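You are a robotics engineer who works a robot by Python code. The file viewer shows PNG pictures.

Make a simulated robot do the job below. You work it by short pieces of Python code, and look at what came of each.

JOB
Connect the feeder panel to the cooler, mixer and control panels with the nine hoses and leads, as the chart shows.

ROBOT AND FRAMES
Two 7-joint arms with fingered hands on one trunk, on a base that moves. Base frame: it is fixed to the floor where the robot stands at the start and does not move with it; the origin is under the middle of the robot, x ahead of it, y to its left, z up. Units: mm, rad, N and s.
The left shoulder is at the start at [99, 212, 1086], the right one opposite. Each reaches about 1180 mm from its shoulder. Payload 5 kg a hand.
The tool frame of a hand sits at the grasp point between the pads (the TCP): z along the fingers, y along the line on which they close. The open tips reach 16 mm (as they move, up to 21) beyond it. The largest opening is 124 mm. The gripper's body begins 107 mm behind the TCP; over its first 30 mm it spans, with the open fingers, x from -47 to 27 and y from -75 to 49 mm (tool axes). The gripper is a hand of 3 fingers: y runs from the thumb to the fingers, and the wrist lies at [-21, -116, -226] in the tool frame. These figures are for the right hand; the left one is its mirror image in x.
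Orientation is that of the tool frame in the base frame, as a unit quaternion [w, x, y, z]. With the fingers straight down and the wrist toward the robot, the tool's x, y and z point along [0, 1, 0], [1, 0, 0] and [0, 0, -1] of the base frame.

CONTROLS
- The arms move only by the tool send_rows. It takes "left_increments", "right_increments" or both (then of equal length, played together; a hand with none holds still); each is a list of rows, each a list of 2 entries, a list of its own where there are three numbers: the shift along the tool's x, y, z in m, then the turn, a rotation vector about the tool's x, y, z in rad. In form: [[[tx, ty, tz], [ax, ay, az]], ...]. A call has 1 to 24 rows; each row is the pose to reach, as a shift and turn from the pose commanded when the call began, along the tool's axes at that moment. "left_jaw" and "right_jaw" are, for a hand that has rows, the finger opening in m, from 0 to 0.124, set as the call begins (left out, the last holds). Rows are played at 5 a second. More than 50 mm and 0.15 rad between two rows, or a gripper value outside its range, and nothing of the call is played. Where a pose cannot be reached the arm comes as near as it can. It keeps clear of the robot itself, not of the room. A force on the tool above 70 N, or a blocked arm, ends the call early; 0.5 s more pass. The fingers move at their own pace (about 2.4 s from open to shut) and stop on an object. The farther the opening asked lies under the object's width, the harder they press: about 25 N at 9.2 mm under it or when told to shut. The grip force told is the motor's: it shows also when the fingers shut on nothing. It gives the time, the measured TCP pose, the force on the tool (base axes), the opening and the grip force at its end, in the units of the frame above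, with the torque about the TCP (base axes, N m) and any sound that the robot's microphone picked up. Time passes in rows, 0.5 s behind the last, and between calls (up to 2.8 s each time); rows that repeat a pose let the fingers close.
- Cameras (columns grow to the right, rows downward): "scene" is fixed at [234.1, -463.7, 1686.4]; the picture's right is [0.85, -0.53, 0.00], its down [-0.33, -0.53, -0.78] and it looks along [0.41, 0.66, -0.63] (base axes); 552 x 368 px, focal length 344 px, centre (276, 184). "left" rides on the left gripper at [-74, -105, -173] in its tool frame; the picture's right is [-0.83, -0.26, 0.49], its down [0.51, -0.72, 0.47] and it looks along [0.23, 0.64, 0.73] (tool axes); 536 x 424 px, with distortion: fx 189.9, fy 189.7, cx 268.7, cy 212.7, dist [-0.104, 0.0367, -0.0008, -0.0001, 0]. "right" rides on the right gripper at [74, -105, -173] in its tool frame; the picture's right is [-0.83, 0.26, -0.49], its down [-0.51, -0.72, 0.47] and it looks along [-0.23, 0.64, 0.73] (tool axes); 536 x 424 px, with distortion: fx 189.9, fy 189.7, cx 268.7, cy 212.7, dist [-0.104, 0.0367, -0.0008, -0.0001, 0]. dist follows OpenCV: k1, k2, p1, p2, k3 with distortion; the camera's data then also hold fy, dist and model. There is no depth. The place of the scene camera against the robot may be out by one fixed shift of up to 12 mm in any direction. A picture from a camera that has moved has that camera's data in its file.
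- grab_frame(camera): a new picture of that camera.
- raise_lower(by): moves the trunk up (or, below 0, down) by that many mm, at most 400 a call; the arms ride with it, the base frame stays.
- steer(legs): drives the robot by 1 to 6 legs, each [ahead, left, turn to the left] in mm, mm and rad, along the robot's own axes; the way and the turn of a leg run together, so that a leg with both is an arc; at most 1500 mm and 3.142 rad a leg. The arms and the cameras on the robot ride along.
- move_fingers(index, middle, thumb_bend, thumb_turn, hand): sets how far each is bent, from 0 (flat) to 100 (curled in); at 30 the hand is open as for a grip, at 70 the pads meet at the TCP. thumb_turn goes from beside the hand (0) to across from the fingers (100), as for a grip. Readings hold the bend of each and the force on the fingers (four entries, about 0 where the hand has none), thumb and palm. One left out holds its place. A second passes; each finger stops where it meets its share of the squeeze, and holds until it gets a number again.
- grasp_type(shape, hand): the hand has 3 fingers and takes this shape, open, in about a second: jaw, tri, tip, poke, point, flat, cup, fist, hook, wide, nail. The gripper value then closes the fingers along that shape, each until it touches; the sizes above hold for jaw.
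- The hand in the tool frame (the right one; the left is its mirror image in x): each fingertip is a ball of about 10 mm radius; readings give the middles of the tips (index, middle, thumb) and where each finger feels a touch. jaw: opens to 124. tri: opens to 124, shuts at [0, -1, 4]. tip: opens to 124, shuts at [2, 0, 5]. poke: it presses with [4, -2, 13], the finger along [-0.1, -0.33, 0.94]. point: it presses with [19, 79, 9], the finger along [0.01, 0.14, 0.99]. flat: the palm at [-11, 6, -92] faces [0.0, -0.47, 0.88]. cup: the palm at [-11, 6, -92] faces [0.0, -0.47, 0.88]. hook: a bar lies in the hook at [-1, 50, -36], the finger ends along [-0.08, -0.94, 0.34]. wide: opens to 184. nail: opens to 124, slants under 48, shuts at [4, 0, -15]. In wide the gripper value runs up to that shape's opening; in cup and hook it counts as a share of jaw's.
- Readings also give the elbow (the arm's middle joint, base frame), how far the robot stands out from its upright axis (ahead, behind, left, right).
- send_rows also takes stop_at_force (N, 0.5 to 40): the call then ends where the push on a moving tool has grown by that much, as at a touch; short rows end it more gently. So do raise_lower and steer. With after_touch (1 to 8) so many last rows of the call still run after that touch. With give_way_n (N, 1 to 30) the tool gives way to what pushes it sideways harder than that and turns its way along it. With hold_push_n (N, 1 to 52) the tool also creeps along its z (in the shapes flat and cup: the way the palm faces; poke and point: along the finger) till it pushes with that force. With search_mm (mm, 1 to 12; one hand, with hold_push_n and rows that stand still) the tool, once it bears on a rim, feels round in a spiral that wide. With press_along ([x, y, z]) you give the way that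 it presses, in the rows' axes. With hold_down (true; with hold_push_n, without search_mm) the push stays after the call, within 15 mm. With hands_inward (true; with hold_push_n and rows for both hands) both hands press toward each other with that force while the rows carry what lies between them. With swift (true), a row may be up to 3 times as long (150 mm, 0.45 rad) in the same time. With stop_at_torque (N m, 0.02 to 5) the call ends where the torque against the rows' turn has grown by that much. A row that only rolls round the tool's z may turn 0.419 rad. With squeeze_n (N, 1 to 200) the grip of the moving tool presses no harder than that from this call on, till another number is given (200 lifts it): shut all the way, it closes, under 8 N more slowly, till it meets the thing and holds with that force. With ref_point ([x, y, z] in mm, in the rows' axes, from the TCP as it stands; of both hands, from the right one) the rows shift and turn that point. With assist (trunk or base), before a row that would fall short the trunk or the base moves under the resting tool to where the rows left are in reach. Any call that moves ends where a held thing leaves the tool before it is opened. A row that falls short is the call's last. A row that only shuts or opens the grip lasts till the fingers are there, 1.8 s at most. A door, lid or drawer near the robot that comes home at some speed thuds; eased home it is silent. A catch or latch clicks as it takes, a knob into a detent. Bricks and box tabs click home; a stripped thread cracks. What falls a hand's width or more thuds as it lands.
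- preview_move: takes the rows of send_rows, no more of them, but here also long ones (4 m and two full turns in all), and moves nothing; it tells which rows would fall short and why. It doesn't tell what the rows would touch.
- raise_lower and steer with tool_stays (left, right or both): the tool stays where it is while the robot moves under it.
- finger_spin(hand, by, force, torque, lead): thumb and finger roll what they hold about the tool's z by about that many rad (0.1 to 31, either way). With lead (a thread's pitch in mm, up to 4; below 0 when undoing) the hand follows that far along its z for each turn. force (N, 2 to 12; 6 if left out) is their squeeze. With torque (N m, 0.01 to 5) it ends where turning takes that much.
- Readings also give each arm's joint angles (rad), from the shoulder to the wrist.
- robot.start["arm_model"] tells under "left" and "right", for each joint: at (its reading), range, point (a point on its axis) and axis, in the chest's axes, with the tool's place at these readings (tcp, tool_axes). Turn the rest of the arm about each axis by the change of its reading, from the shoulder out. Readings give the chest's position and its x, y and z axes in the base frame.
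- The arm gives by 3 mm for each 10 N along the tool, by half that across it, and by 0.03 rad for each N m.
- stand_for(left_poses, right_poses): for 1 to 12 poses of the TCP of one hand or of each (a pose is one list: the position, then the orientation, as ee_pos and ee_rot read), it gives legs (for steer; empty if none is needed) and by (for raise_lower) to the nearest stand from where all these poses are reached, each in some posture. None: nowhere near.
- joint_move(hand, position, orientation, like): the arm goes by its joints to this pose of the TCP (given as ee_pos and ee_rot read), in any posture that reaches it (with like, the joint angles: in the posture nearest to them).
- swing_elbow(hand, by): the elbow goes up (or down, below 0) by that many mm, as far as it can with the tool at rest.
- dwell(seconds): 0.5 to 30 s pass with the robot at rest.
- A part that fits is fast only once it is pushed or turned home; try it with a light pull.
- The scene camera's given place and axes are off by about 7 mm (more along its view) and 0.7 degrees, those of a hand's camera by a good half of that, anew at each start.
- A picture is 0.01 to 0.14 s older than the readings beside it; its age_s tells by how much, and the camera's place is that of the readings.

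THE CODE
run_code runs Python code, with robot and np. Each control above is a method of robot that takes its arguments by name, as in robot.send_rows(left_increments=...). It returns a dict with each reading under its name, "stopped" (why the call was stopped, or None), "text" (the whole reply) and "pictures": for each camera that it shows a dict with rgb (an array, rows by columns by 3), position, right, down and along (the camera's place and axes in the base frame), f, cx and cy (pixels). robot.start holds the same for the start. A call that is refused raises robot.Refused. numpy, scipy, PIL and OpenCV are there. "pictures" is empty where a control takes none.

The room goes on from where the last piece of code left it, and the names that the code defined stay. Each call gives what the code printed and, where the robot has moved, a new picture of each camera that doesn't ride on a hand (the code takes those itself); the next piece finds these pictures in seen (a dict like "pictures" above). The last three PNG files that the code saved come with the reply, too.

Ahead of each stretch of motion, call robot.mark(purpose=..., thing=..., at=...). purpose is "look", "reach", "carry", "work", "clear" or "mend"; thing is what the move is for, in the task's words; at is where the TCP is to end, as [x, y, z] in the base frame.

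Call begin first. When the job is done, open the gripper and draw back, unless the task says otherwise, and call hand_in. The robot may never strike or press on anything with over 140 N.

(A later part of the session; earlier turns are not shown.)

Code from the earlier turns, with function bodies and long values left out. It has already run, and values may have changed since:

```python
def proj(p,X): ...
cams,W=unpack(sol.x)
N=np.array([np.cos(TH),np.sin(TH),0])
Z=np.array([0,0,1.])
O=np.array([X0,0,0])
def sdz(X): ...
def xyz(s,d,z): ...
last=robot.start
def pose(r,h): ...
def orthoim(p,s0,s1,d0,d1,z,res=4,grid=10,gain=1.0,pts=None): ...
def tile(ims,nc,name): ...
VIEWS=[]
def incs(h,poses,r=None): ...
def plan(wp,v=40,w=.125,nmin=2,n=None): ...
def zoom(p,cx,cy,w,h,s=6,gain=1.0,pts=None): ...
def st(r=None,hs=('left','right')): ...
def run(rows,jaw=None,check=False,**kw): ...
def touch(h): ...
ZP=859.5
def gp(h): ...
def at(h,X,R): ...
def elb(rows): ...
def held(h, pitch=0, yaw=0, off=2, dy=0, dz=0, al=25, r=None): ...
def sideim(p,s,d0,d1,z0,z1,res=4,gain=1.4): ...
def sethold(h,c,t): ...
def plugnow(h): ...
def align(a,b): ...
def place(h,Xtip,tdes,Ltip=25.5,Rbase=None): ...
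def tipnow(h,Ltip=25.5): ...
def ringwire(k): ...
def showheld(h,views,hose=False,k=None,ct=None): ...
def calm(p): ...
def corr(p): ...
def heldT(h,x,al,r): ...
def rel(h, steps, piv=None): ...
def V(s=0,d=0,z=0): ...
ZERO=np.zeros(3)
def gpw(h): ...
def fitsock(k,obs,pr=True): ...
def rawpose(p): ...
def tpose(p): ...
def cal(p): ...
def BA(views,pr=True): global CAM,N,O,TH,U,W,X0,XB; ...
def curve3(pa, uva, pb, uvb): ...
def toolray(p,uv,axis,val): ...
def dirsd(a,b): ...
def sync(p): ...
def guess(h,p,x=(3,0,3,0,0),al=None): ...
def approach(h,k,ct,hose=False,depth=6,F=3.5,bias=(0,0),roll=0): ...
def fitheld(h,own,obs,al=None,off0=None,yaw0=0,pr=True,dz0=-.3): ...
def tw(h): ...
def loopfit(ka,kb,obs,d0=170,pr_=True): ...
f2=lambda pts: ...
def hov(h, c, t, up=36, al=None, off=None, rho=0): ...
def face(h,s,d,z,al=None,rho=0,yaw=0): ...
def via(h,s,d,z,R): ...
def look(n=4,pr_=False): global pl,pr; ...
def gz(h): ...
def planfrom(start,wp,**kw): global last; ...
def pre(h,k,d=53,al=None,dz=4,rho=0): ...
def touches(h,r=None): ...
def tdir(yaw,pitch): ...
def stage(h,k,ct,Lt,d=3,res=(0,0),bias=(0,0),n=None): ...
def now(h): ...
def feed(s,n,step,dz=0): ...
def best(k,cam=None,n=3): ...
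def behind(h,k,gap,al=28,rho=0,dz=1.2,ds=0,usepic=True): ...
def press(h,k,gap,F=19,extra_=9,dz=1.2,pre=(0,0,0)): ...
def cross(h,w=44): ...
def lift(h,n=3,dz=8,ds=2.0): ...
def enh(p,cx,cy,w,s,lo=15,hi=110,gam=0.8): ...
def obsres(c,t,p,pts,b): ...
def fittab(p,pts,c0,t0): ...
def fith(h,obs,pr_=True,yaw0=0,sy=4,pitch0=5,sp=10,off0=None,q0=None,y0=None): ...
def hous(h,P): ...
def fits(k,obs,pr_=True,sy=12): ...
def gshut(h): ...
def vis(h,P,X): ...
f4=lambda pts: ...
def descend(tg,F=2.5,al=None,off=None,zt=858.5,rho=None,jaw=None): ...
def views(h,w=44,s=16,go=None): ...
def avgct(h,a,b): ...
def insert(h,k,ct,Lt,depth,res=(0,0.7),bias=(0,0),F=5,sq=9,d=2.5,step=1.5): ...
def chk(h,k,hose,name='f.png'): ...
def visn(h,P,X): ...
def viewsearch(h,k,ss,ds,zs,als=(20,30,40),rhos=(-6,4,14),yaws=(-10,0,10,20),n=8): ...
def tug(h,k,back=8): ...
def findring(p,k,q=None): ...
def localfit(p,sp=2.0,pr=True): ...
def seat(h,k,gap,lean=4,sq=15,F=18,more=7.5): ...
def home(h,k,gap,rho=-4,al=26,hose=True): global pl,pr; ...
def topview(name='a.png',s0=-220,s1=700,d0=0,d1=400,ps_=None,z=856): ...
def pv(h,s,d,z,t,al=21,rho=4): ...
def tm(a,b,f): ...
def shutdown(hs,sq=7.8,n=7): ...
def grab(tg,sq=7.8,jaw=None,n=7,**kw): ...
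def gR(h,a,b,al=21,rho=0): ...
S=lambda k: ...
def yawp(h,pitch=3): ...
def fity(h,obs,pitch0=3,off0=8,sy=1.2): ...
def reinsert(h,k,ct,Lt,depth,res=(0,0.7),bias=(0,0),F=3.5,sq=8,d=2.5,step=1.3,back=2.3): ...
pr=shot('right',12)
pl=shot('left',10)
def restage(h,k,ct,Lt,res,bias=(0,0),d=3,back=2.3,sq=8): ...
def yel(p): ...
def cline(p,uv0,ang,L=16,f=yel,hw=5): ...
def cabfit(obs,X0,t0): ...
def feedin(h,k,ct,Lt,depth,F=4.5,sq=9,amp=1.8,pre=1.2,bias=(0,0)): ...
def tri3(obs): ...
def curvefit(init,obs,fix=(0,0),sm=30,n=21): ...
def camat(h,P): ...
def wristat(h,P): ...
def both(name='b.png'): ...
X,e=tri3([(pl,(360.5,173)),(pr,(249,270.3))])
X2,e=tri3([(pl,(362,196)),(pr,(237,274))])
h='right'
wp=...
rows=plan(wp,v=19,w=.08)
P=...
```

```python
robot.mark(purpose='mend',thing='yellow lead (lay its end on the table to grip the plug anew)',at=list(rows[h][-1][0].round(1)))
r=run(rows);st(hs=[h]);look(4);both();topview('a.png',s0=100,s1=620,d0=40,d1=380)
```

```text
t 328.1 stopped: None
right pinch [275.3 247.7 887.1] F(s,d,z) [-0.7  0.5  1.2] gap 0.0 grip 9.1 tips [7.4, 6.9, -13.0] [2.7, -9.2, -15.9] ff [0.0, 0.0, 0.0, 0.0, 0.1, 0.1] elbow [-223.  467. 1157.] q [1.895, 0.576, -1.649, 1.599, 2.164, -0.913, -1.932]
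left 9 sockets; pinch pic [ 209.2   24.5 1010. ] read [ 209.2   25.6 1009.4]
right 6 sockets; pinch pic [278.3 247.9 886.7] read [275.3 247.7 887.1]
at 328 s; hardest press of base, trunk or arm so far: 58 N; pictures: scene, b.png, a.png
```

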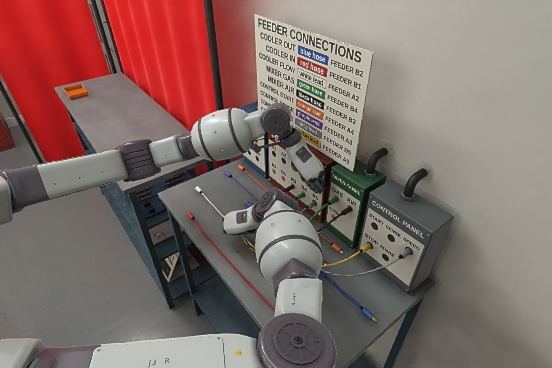

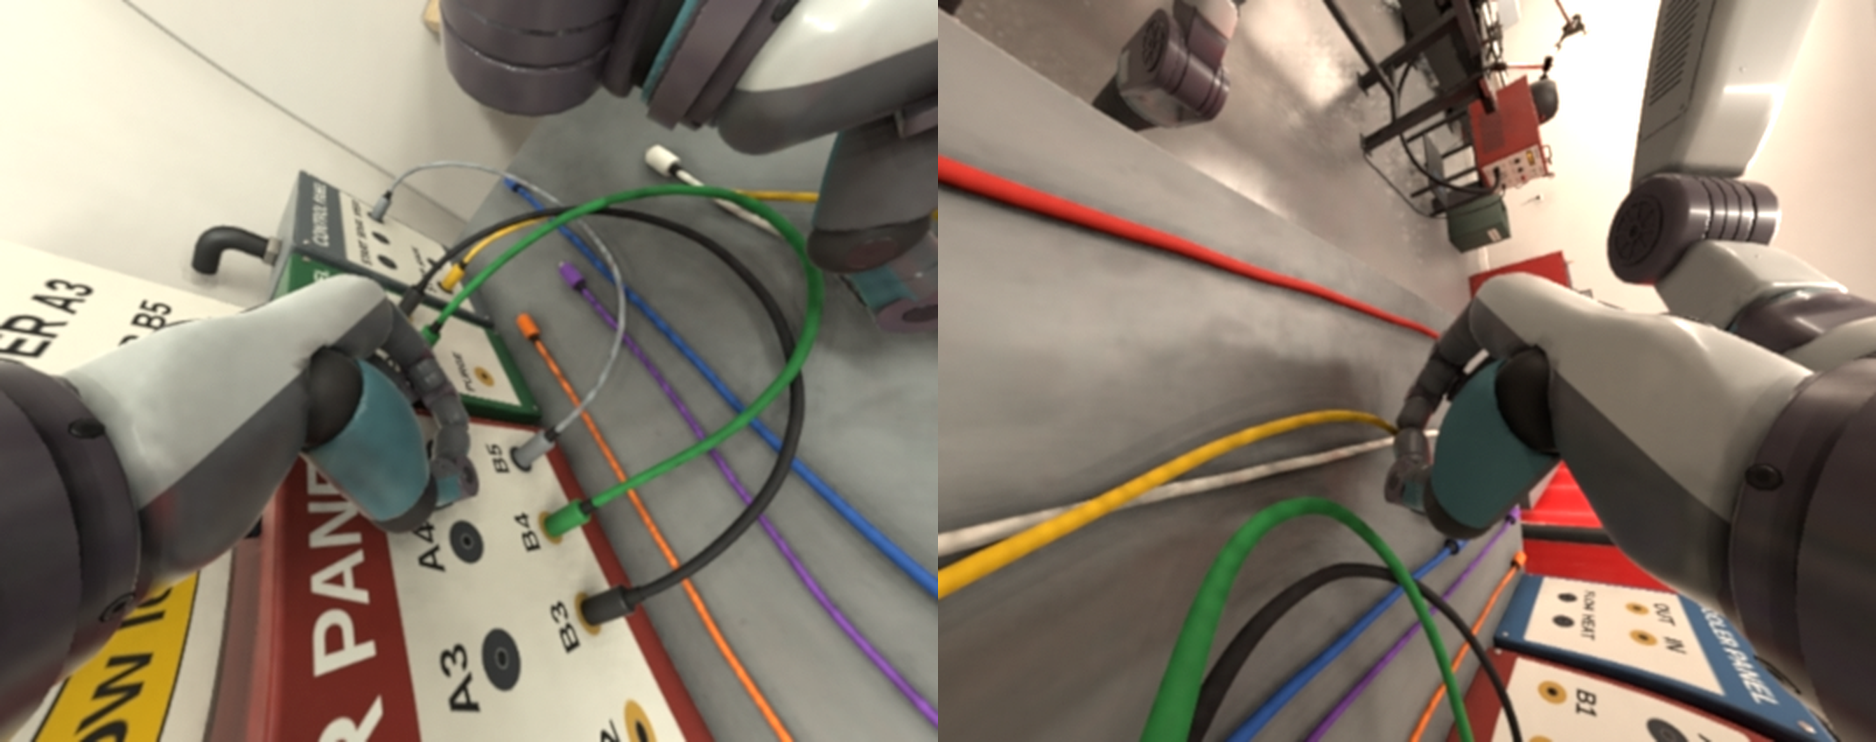

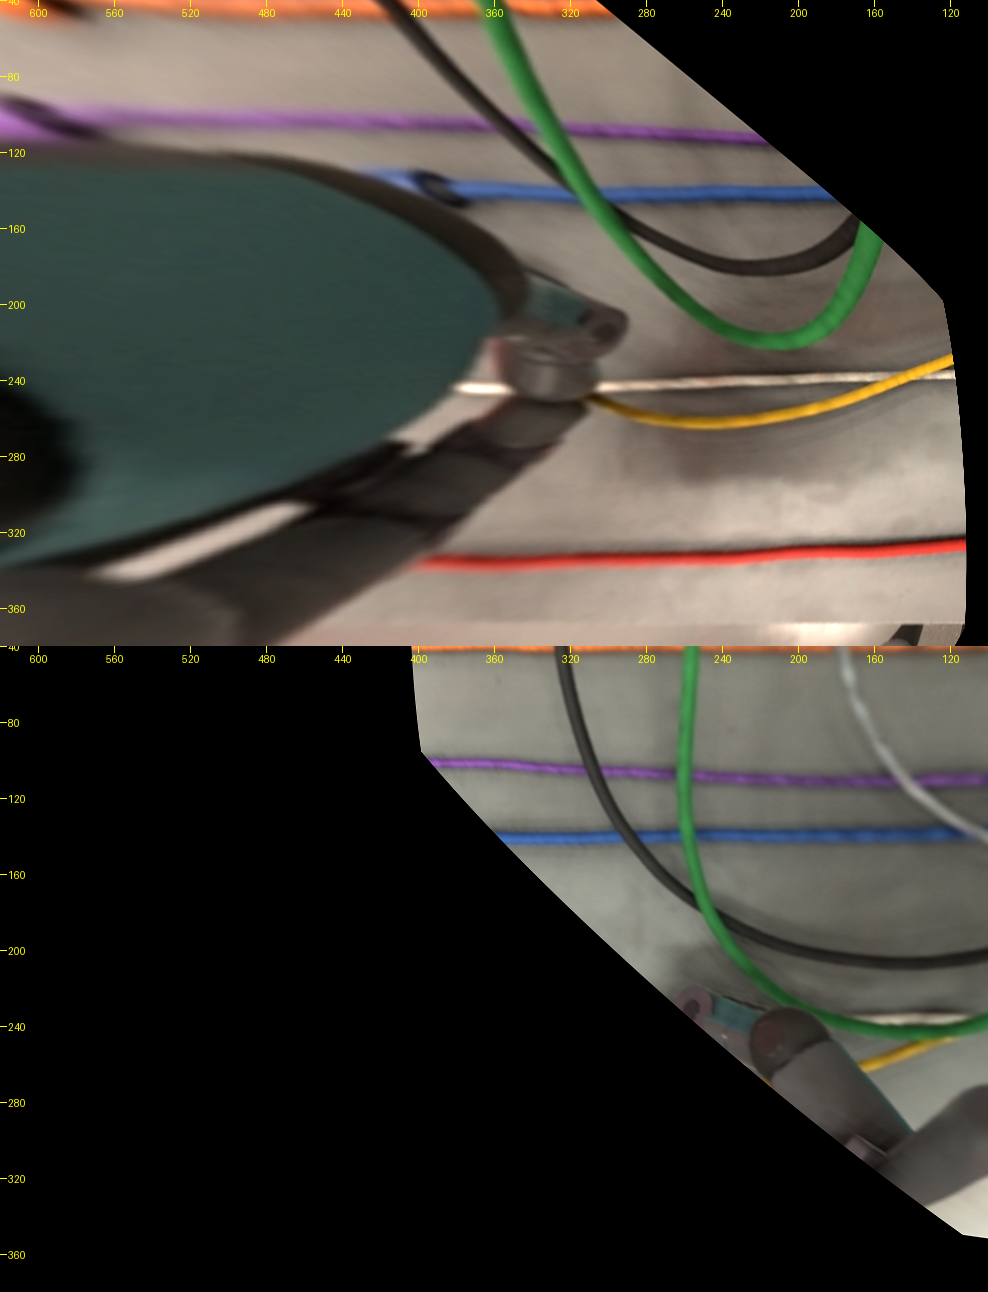

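```python
h='right'
st0=rel(h,[(V(0,0,-7),ZERO),(V(0,0,-11),ZERO),(V(0,0,-11),ZERO),(V(-1,0,-4),ZERO)])
wp={'right':[via(h,255,250,925,gR(h,.68,-.73,28,0)),via(h,130,250,965,gR(h,-.15,-1,22,0)),via(h,5,245,975,gR(h,-.93,-.36,16,0))],
    'left':[via('left',215,55,1012,gR('left',.05,-1,25,-3)),via('left',275,125,990,gR('left',.4,-.92,22,0)),via('left',340,188,915,gR('left',.8,-.6,21,4))]}
rr=planfrom({h:st0[-1]},wp,v=36,w=.135);P=pose(last,'left')
n=len(rr['left']);lt=plan({'left':wp['left']},n=n-2)['left']
rows={'right':st0+rr['right'],'left':[P]*6+lt};elb(rows)
for a,b in zip(rows['left'][::3],rows['right'][::3]): print(sdz(a[0]).round(),camat('left',a).round(),sdz(b[0]).round(),camat('right',b).round(),wristat('right',b).round())
robot.mark(purpose='mend',thing='yellow plug (grip it anew)',at=list(rows['left'][-1][0].round(1)))
run({k:v[:2] for k,v in rows.items()})
r=run({k:v[2:] for k,v in rows.items()},jaw={'right':24,'left':24},check=True);st();look(4);both()
tile([orthoim(cal(pl),270,430,120,280,ZP,res=6,gain=1.4),orthoim(cal(pr),270,430,120,280,ZP,res=5,gain=1.7)],2,'a.png')
```

```text
right 22 rows; elbow min z [-222.  465. 1151.] end [-371.  590. 1290.] margin 0.40
left 22 rows; elbow min z [714. 578. 987.] end [714. 578. 987.] margin 0.56
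[208.  15. 996.] [ 305.  149. 1135.] [285. 241. 870.] [ 99. 256. 978.] [ 133.  215. 1073.]
[208.  15. 996.] [ 305.  149. 1135.] [284. 241. 874.] [ 98. 256. 981.] [ 132.  215. 1076.]
[210.  22. 997.] [ 305.  159. 1134.] [248. 242. 911.] [  75.  296. 1029.] [ 101.  242. 1120.]
[237.  71. 991.] [ 312.  225. 1123.] [189. 242. 935.] [  52.  351. 1060.] [  56.  286. 1148.]
[270. 107. 974.] [ 317.  271. 1105.] [134. 241. 947.] [  48.  389. 1077.] [  25.  324. 1161.]
[300. 136. 949.] [ 316.  307. 1079.] [ 82. 240. 954.] [  56.  406. 1089.] [   8.  352. 1171.]
[327. 163. 922.] [ 312.  336. 1050.] [ 31. 240. 959.] [  67.  399. 1100.] [  -1.  365. 1179.]
[346. 180. 902.] [ 309.  350. 1030.] [ -2. 240. 961.] [  71.  381. 1107.] [  -5.  364. 1184.]
t 333.6 stopped: None
left pinch [338.1 186.9 917.4] F(s,d,z) [-1.  -0.4  0.2] gap 23.4 grip 0.1 tips [-4.9, 21.7, -15.6] [-3.3, -23.0, -16.2] ff [0.1, 0.0, 0.0, 0.0, 0.0, 0.0] elbow [712. 579. 984.] q [1.321, 0.686, -0.885, 1.957, 0.56, -1.304, 0.222]
right pinch [  4.8 243.3 974.5] F(s,d,z) [-0.4  0.   0.3] gap 23.2 grip 0.1 tips [4.2, 21.5, -13.5] [3.6, -23.1, -16.0] ff [0.1, 0.1, 0.1, 0.1, 0.0, 0.1] elbow [-374.  593. 1280.] q [2.288, 0.986, -1.95, 2.108, 0.885, -1.082, 0.894]
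left 11 sockets; pinch pic [338.8 186.1 917.3] read [338.1 186.9 917.4]
right 10 sockets; pinch pic [  3.7 243.4 974.1] read [  4.8 243.3 974.5]
at 334 s; hardest press of base, trunk or arm so far: 58 N; pictures: scene, b.png, a.png
```

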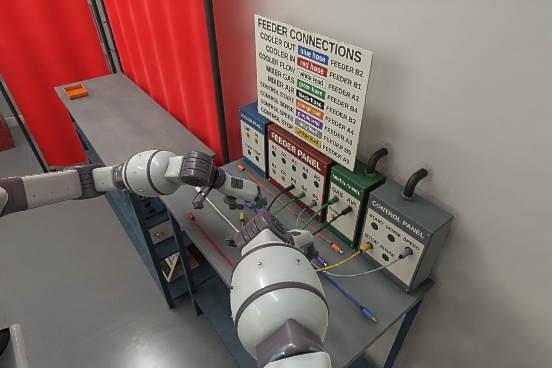

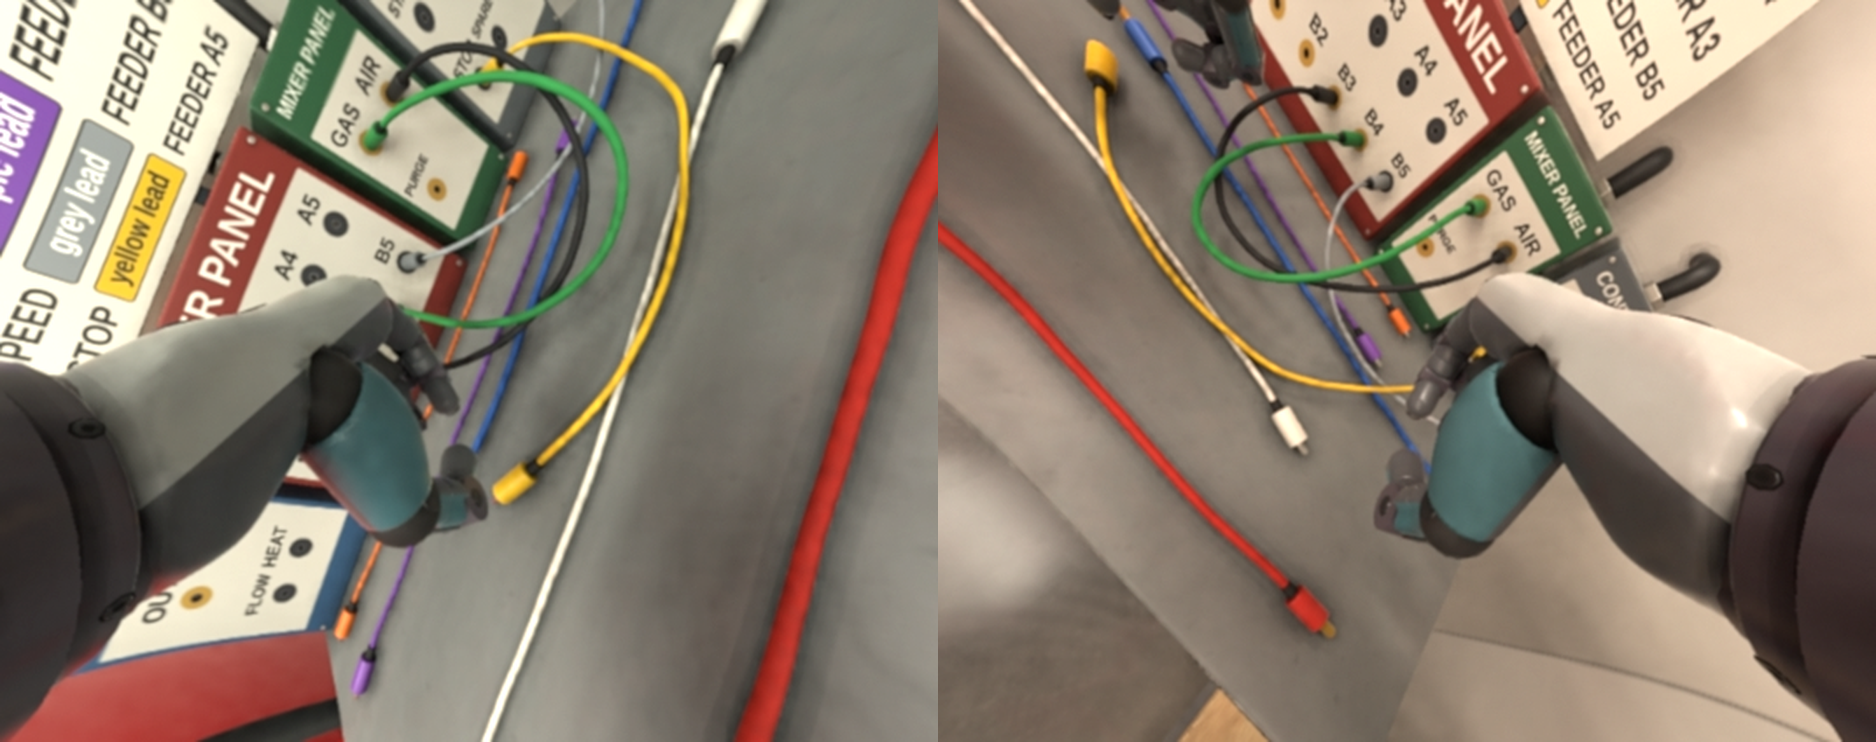

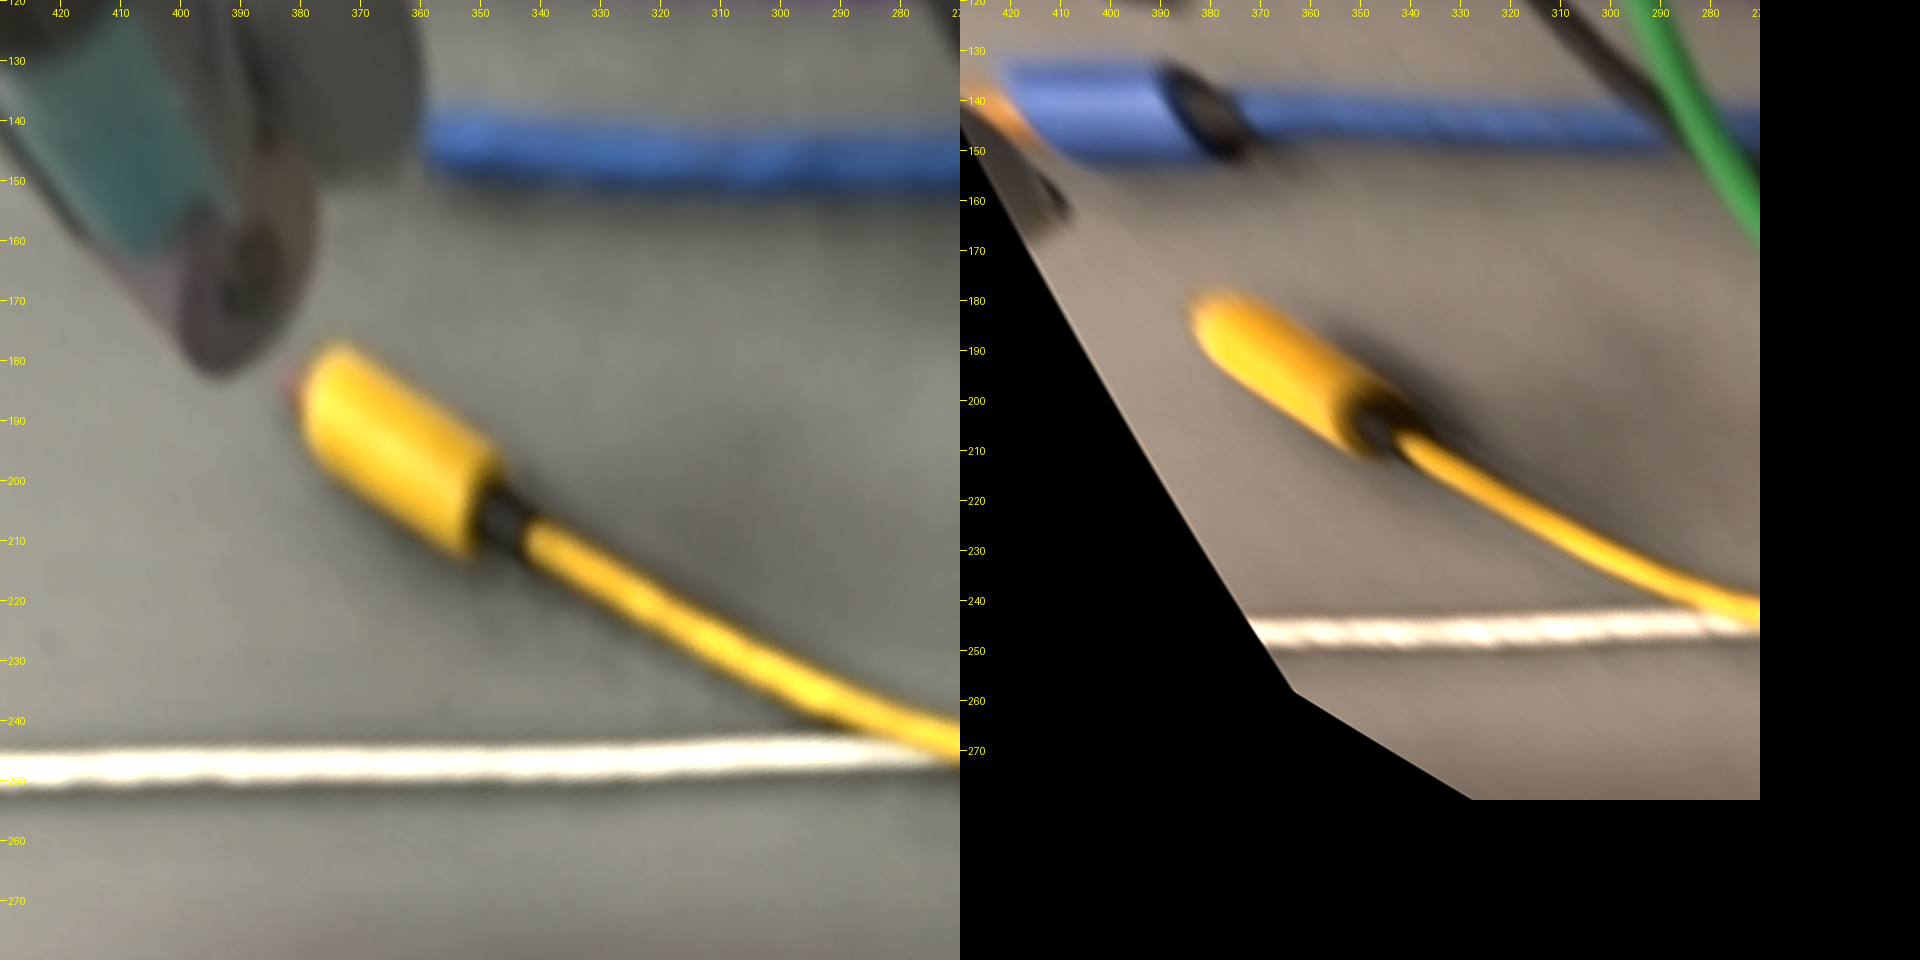

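```python
tile([zoom(pl,296,274,44,44,20,1.2)],1,'a.png')
AL=24;OFF=7.3
cL,tL=xyz(363.8,196.2,ZP),dirsd(.84,-.54)
n_=np.cross(Z,tL);print(sdz(O+n_))
h='left';sync(pl)
wp={h:[hov(h,cL-1.5*n_,tL,up=16,rho=4)]}
rows=plan(wp,v=12,w=.06);elb(rows)
robot.mark(purpose='mend',thing='yellow plug (grip it anew)',at=list(rows[h][-1][0].round(1)))
r=run(rows,jaw={h:23});st(hs=[h]);look(5)
tile([zoom(pl,262,250,56,56,16,1.4),orthoim(cal(pl),320,410,160,260,ZP,res=9,gain=1.4)],2,'b.png')
```

```text
[0.54 0.84 0.  ]
left 6 rows; elbow min z [719. 599. 969.] end [719. 599. 969.] margin 0.53
t 335.4 stopped: None
left pinch [356.4 199.  877.1] F(s,d,z) [ 0.1  0.2 -0.5] gap 23.8 grip 0.1 tips [-5.0, 21.3, -14.9] [-3.2, -21.6, -16.1] ff [0.0, 0.1, 0.0, 0.0, 0.1, 0.0] elbow [716. 598. 968.] q [1.257, 0.7, -0.909, 1.979, 0.426, -1.321, 0.29]
left 9 sockets; pinch pic [356.  198.6 877.2] read [356.4 199.  877.1]
right 10 sockets; pinch pic [  3.7 243.4 973.8] read [  4.8 243.2 974.3]
at 335 s; hardest press of base, trunk or arm so far: 58 N; pictures: scene, a.png, b.png
```

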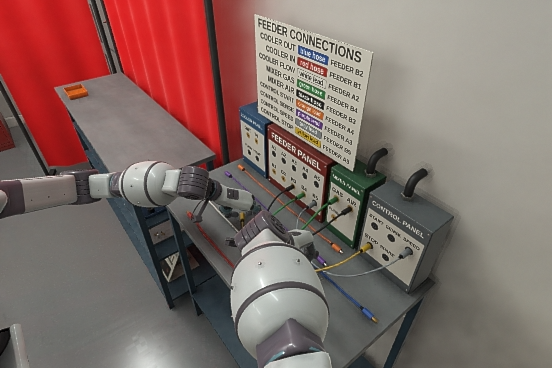

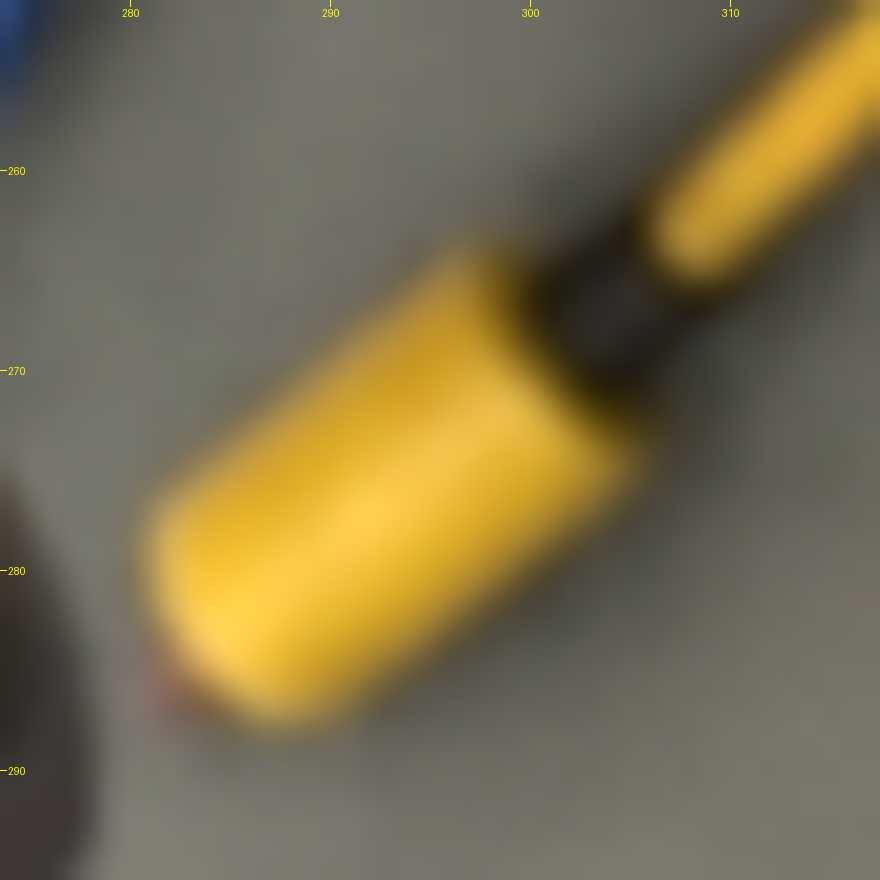

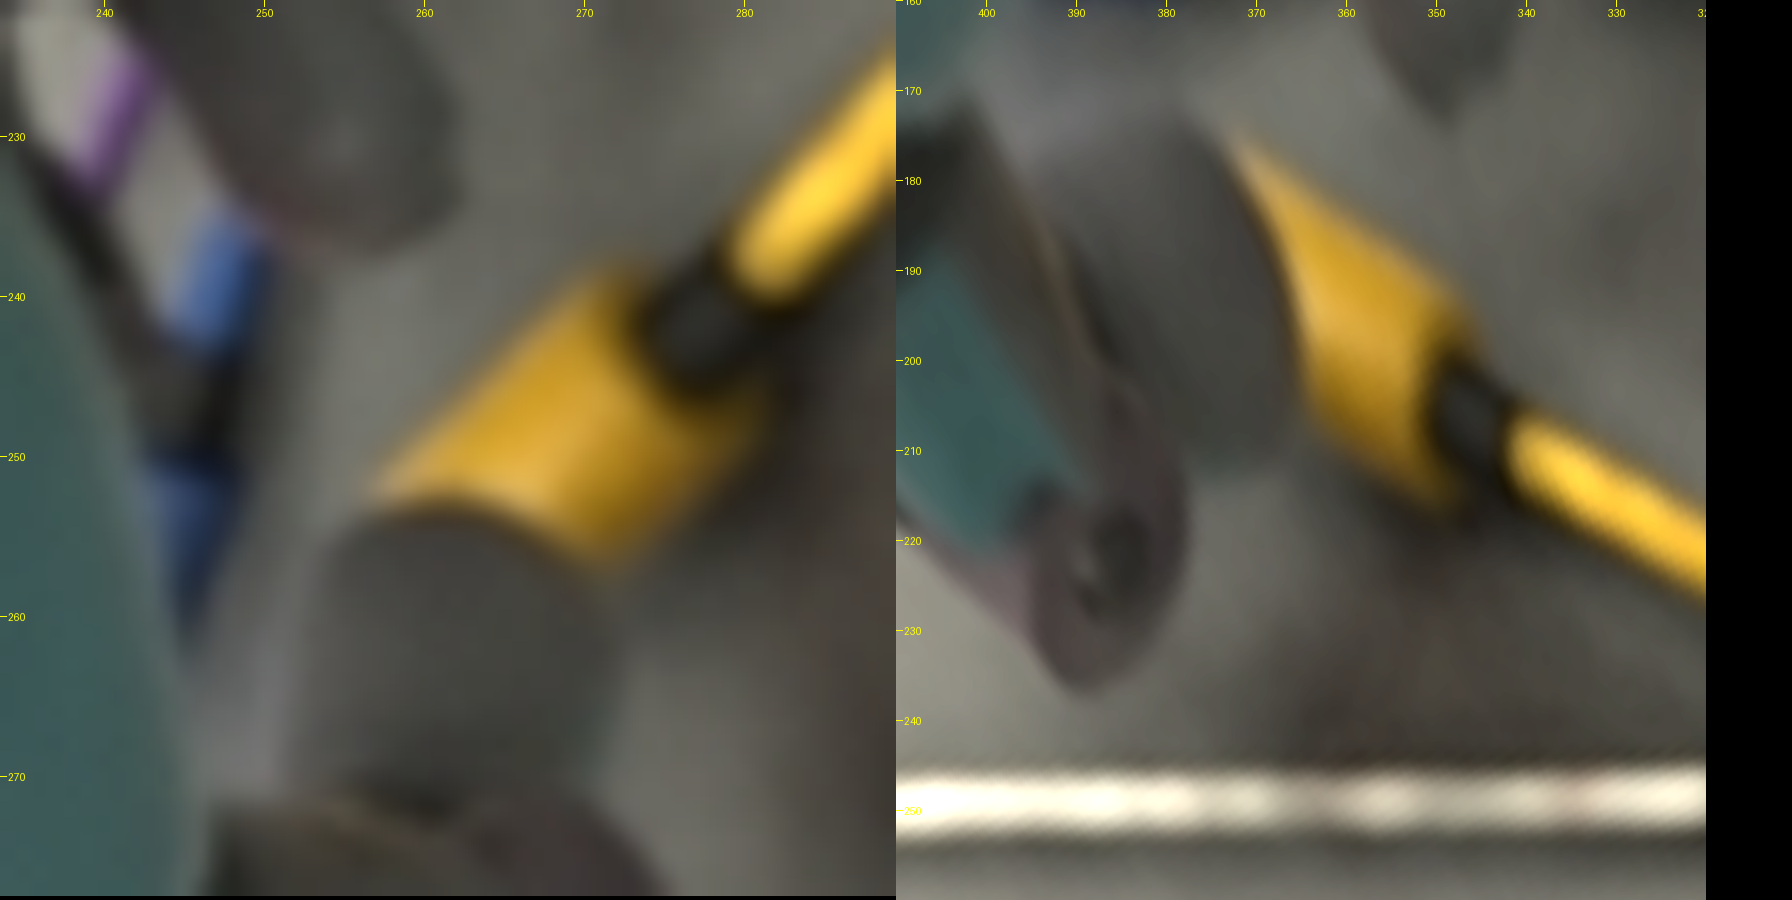

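```python
p0=[v for v in VIEWS if v['cam']=='left'][-2]
pp=[('F',(280.6,279)),('F',(282,284)),('F',(287.5,288.2)),('edge',(288,270.8)),('edge',(294,265.7)),('edge',(296,283.3)),('edge',(301,279.3)),('R',(298,263.4)),('R',(305.8,274)),('axis',(308.4,263))]
for FIL in (0.5,1,2): c0,t0=fittab(p0,pp,cL,tL)
FIL=1
pp=[('edge',(262,246.8)),('edge',(268,241.2)),('edge',(274,255)),('edge',(278,251.6)),('R',(272.5,237.8)),('R',(281.8,246.5)),('axis',(281.6,237.2)),('axis',(277,242))]
c1,t1=fittab(pl,pp,cL,tL)
c_=(c0+c1)/2;t_=tm(t0,t1,.5);OFF=7.5
robot.mark(purpose='mend',thing='yellow plug (grip it anew)',at=list((pose(last,h)[0]-Z*16).round(1)))
ok=grab({h:(c_-1.5*n_,t_)},jaw={h:22})
look(5);tile([zoom(pl,257,248,44,44,20,1.6)],1,'a.png')
```

```text
table fit centre [362.38 196.01 859.5 ] dir(s,d) 0.8479963893617891 -0.5300020034201467 cost 4.7 [ 0.2 -0.2 -0.2  1.7  1.   1.4  1.7 -0.1 -0.6  0.4 -0.1 -0.   0. ]
table fit centre [362.51 195.94 859.5 ] dir(s,d) 0.8487682608281015 -0.528765013414125 cost 4.7 [ 0.4  0.   0.1  1.8  1.   1.3  1.7  0.6 -0.1  0.4 -0.1 -0.   0. ]
table fit centre [362.67 195.88 859.5 ] dir(s,d) 0.8513110662990241 -0.5246612892112572 cost 7.7 [ 1.2  0.7  0.8  1.8  1.   1.2  1.7  1.8  0.9  0.5 -0.1 -0.   0.1]
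table fit centre [360.63 197.15 859.5 ] dir(s,d) 0.8401604464518588 -0.5423379243772405 cost 1.1 [ 0.7 -0.6 -0.3  0.4 -0.6  0.6 -0.7 -0.3 -0.2  0.  -0. ]
left shift [-2.4 -1.   0. ] turn 0.5
>> stopped in row 4 (left hand): the force on the tool changed by as much as was asked; the commanded pose now lies on the row's line, as far along as the tool got
t 337.0 stopped: stopped in row 4 (left hand): the force on the tool changed by as much as was asked; the commanded pose now lies on the row's line, as far along as the tool got
left pinch [353.7 198.8 862.4] F(s,d,z) [ 0.6  0.2 -0.8] gap 24.0 grip 0.1 tips [-5.0, 21.3, -14.9] [-3.2, -21.6, -16.1] ff [0.1, 0.0, 0.0, 0.0, 0.0, 0.0] elbow [713. 596. 962.] q [1.239, 0.689, -0.916, 1.965, 0.4, -1.309, 0.298]
t 339.0 stopped: None
left pinch [353.1 200.9 861.5] F(s,d,z) [-0.6 -0.6  3. ] gap 10.8 grip 7.6 tips [-6.0, 13.6, -14.6] [-3.0, -17.2, -17.3] ff [7.7, 0.1, 0.0, 0.0, 8.0, 0.1] elbow [711. 601. 961.] q [1.237, 0.689, -0.916, 1.963, 0.398, -1.306, 0.298]
['left_touch: [[-6.0, 6.7, -12.4], -, [-5.2, -9.0, -13.2]]']
left 9 sockets; pinch pic [353.8 199.9 861.9] read [353.1 200.9 861.5]
right 10 sockets; pinch pic [  3.8 243.5 973.9] read [  4.8 243.4 974.5]
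at 339 s; hardest press of base, trunk or arm so far: 58 N; pictures: scene, a.png
```

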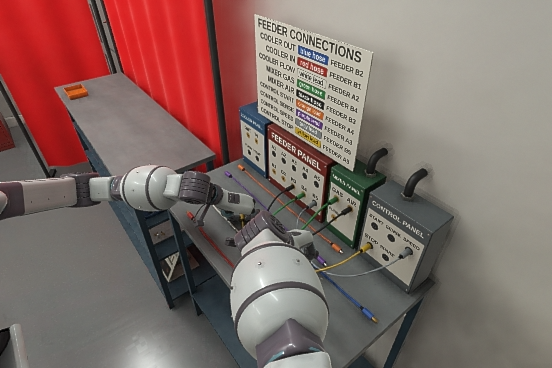

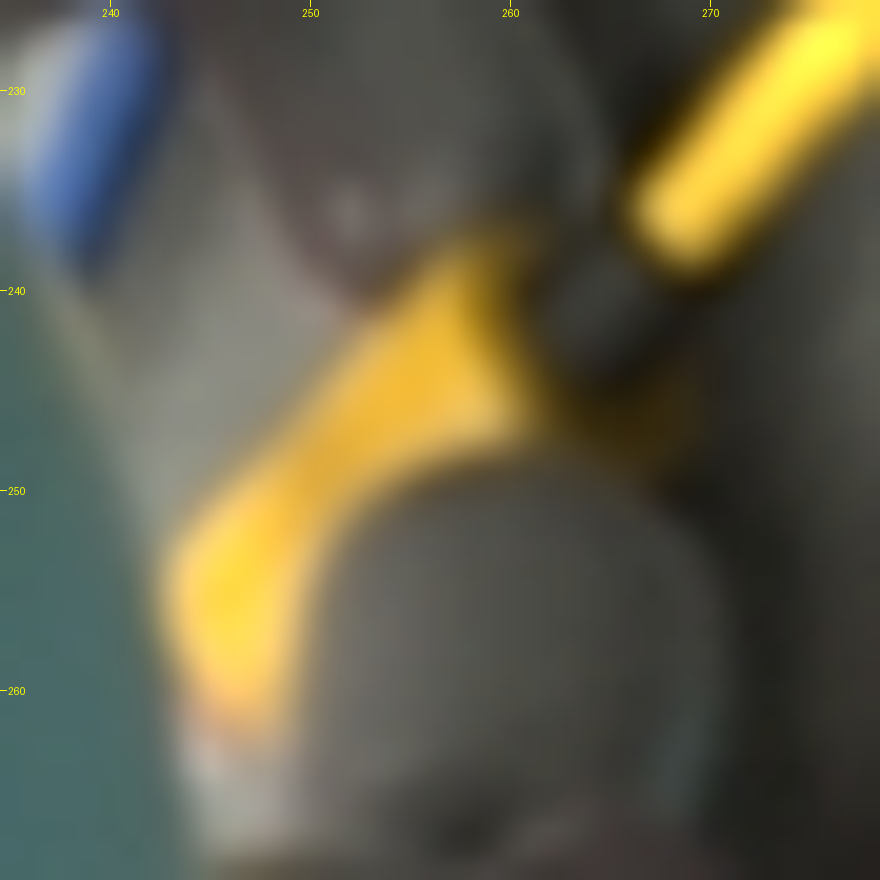

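```python
p_tab=pl
pp=[('R',(259.5,236.3)),('R',(269.7,246.5)),('edge',(254,240.6)),('edge',(250,244.9)),('edge',(246,249.3)),('axis',(268.2,236)),('axis',(264.2,240.7)),('F',(242.5,255)),('F',(243.6,260)),('F',(246.5,263.3))]
c1,t1=fittab(pl,pp,c_,t_);ctL=fity('left',[(pl,pp)],pitch0=0,off0=7.5,sy=2)
rows={h:rel(h,[(V(-.5,0,3),ZERO),(V(-1.5,0,8),ZERO),(V(-3,0,14),ZERO)])}
robot.mark(purpose='carry',thing='yellow plug to A5',at=list(face('left',S('A5')[0],45,S('A5')[2]+4,21,-3)[0].round(1)))
r=run(rows,jaw={h:0},squeeze_n=14);st(hs=[h]);touch(h);look(5)
tile([zoom(p_tab,257,248,44,44,20,1.6),zoom(pl,257,248,44,44,20,1.6)],2,'a.png')
```

```text
table fit centre [361.17 194.98 859.5 ] dir(s,d) 0.8584495648929895 -0.5128979864798037 cost 9.6 [ 1.   3.2  0.3  0.9  1.4 -0.2  0.2  0.2  0.9  2.  -0.  -0.1  0.1]
yaw prior 3.1
left pitch,yaw,off,dy,dz [ 3.1  -1.92  8.48 -0.12  0.3 ] bias [-0.15  0.01] cost 11.8 
  tip(27) [384.27 181.38 860.74] +- [0.66 1.17 1.  ] dir(s,z) deg [59.79  2.89] tool c,t [  2.35  -1.55 -10.08] [ 0.93 -0.03  0.36]
t 340.0 stopped: None
left pinch [350.9 199.8 872.8] F(s,d,z) [0.9 0.7 0.1] gap 8.2 grip 6.3 tips [-6.3, 12.7, -14.5] [-3.3, -17.3, -15.8] ff [5.4, 0.0, 0.1, 0.0, 5.2, 0.0] elbow [713. 600. 964.] q [1.251, 0.686, -0.909, 1.974, 0.408, -1.33, 0.295]
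['left_touch: [[-5.6, 5.1, -14.2], -, [-3.9, -9.0, -15.3]]']
left 9 sockets; pinch pic [351.6 200.1 873.7] read [350.9 199.8 872.8]
right 10 sockets; pinch pic [  3.8 243.5 974. ] read [  4.8 243.2 974.4]
at 340 s; hardest press of base, trunk or arm so far: 58 N; pictures: scene, a.png
```

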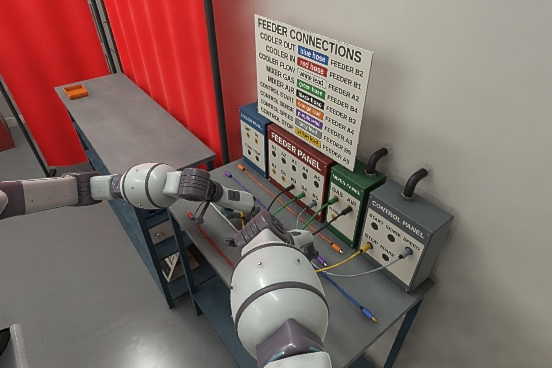

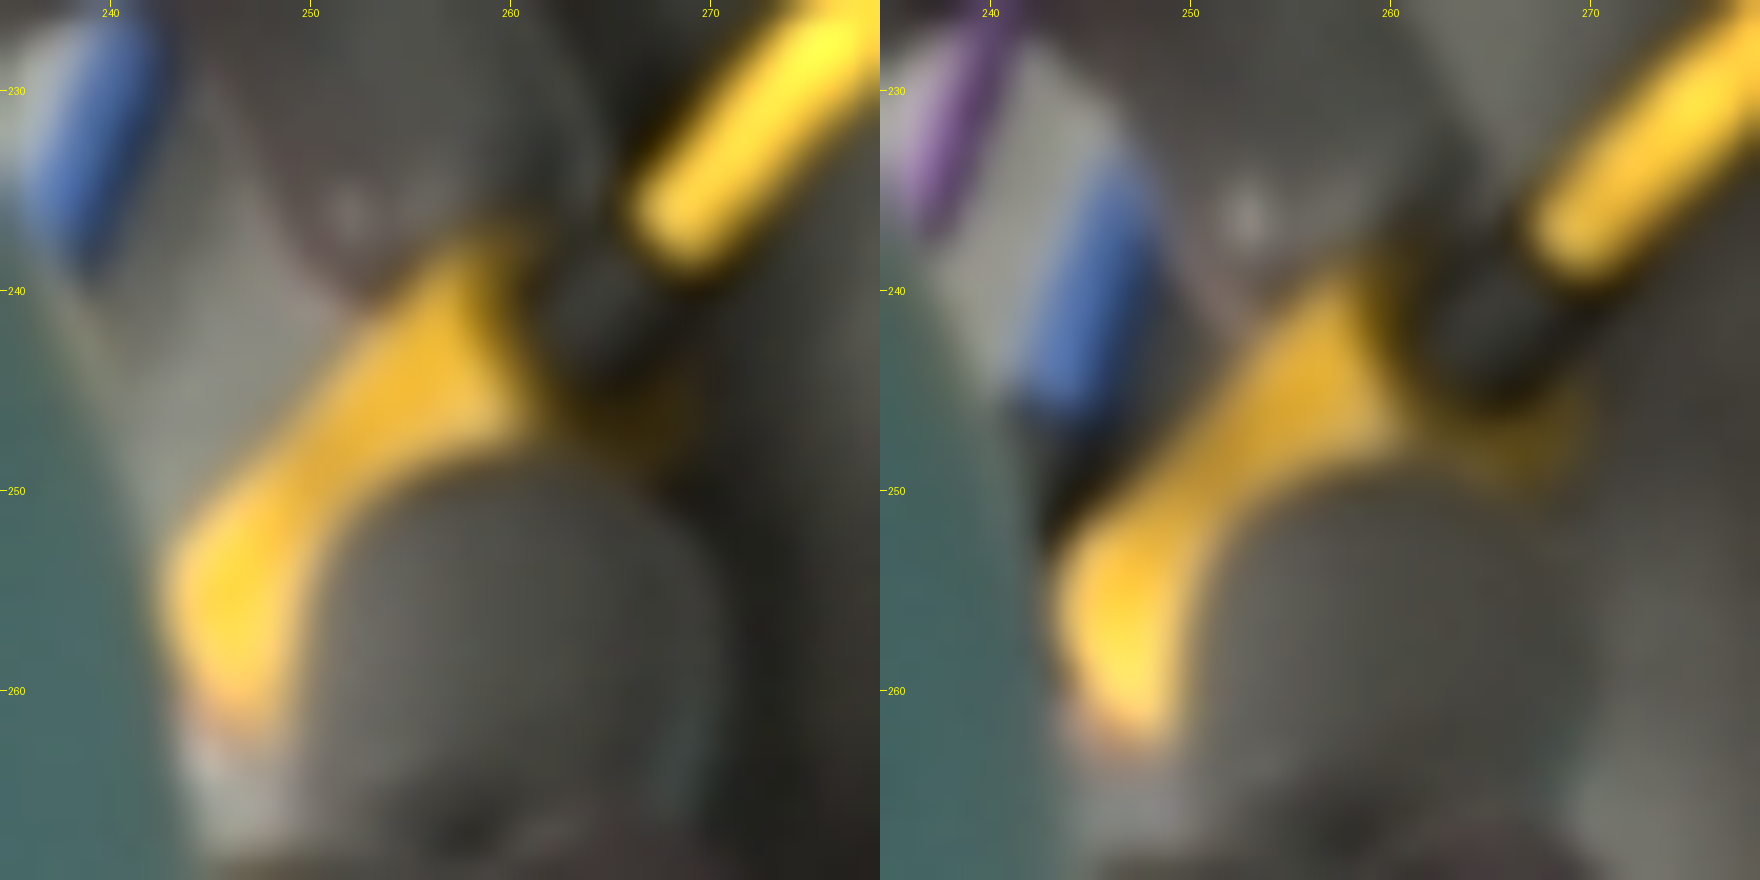

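```python
wp={h:[via(h,335,198,925,gR(h,.78,-.62,24,3)),via(h,280,160,995,gR(h,.48,-.88,23,0)),via(h,222,85,1012,gR(h,.08,-1,21,-2)),face(h,S('A5')[0],43,S('A5')[2]+4,20,-3)]}
rows=plan(wp,v=28,w=.09);elb(rows)
r=run(rows,jaw={h:0},squeeze_n=20,check=True);st(hs=[h]);touch(h);look(10)
uv=proj(cal(pr),W['A5']-25*N)[0]
tile([zoom(pl,257,248,44,44,20,1.6),zoom(pr,*uv,44,44,20,1.6)],2,'a.png');both()
```

```text
left 15 rows; elbow min z [711. 594. 966.] end [ 556.  439. 1092.] margin 0.53
t 343.7 stopped: None
left pinch [ 210.2   45.  1007.2] F(s,d,z) [-0.2 -0.1  0.2] gap 7.5 grip 8.9 tips [-7.2, 13.3, -14.5] [-3.3, -17.3, -15.8] ff [8.7, 0.0, 0.0, 0.0, 8.7, 0.0] elbow [ 554.  439. 1090.] q [1.705, 0.323, -0.918, 1.211, 1.319, -1.292, -1.012]
['left_touch: [[-6.3, 6.5, -13.6], -, [-3.3, -9.1, -13.4]]']
left 8 sockets; pinch pic [ 210.4   44.5 1007.3] read [ 210.2   45.  1007.2]
right 8 sockets; pinch pic [  4.1 243.4 974.1] read [  5.  243.2 974.4]
at 344 s; hardest press of base, trunk or arm so far: 58 N; pictures: scene, a.png, b.png
```

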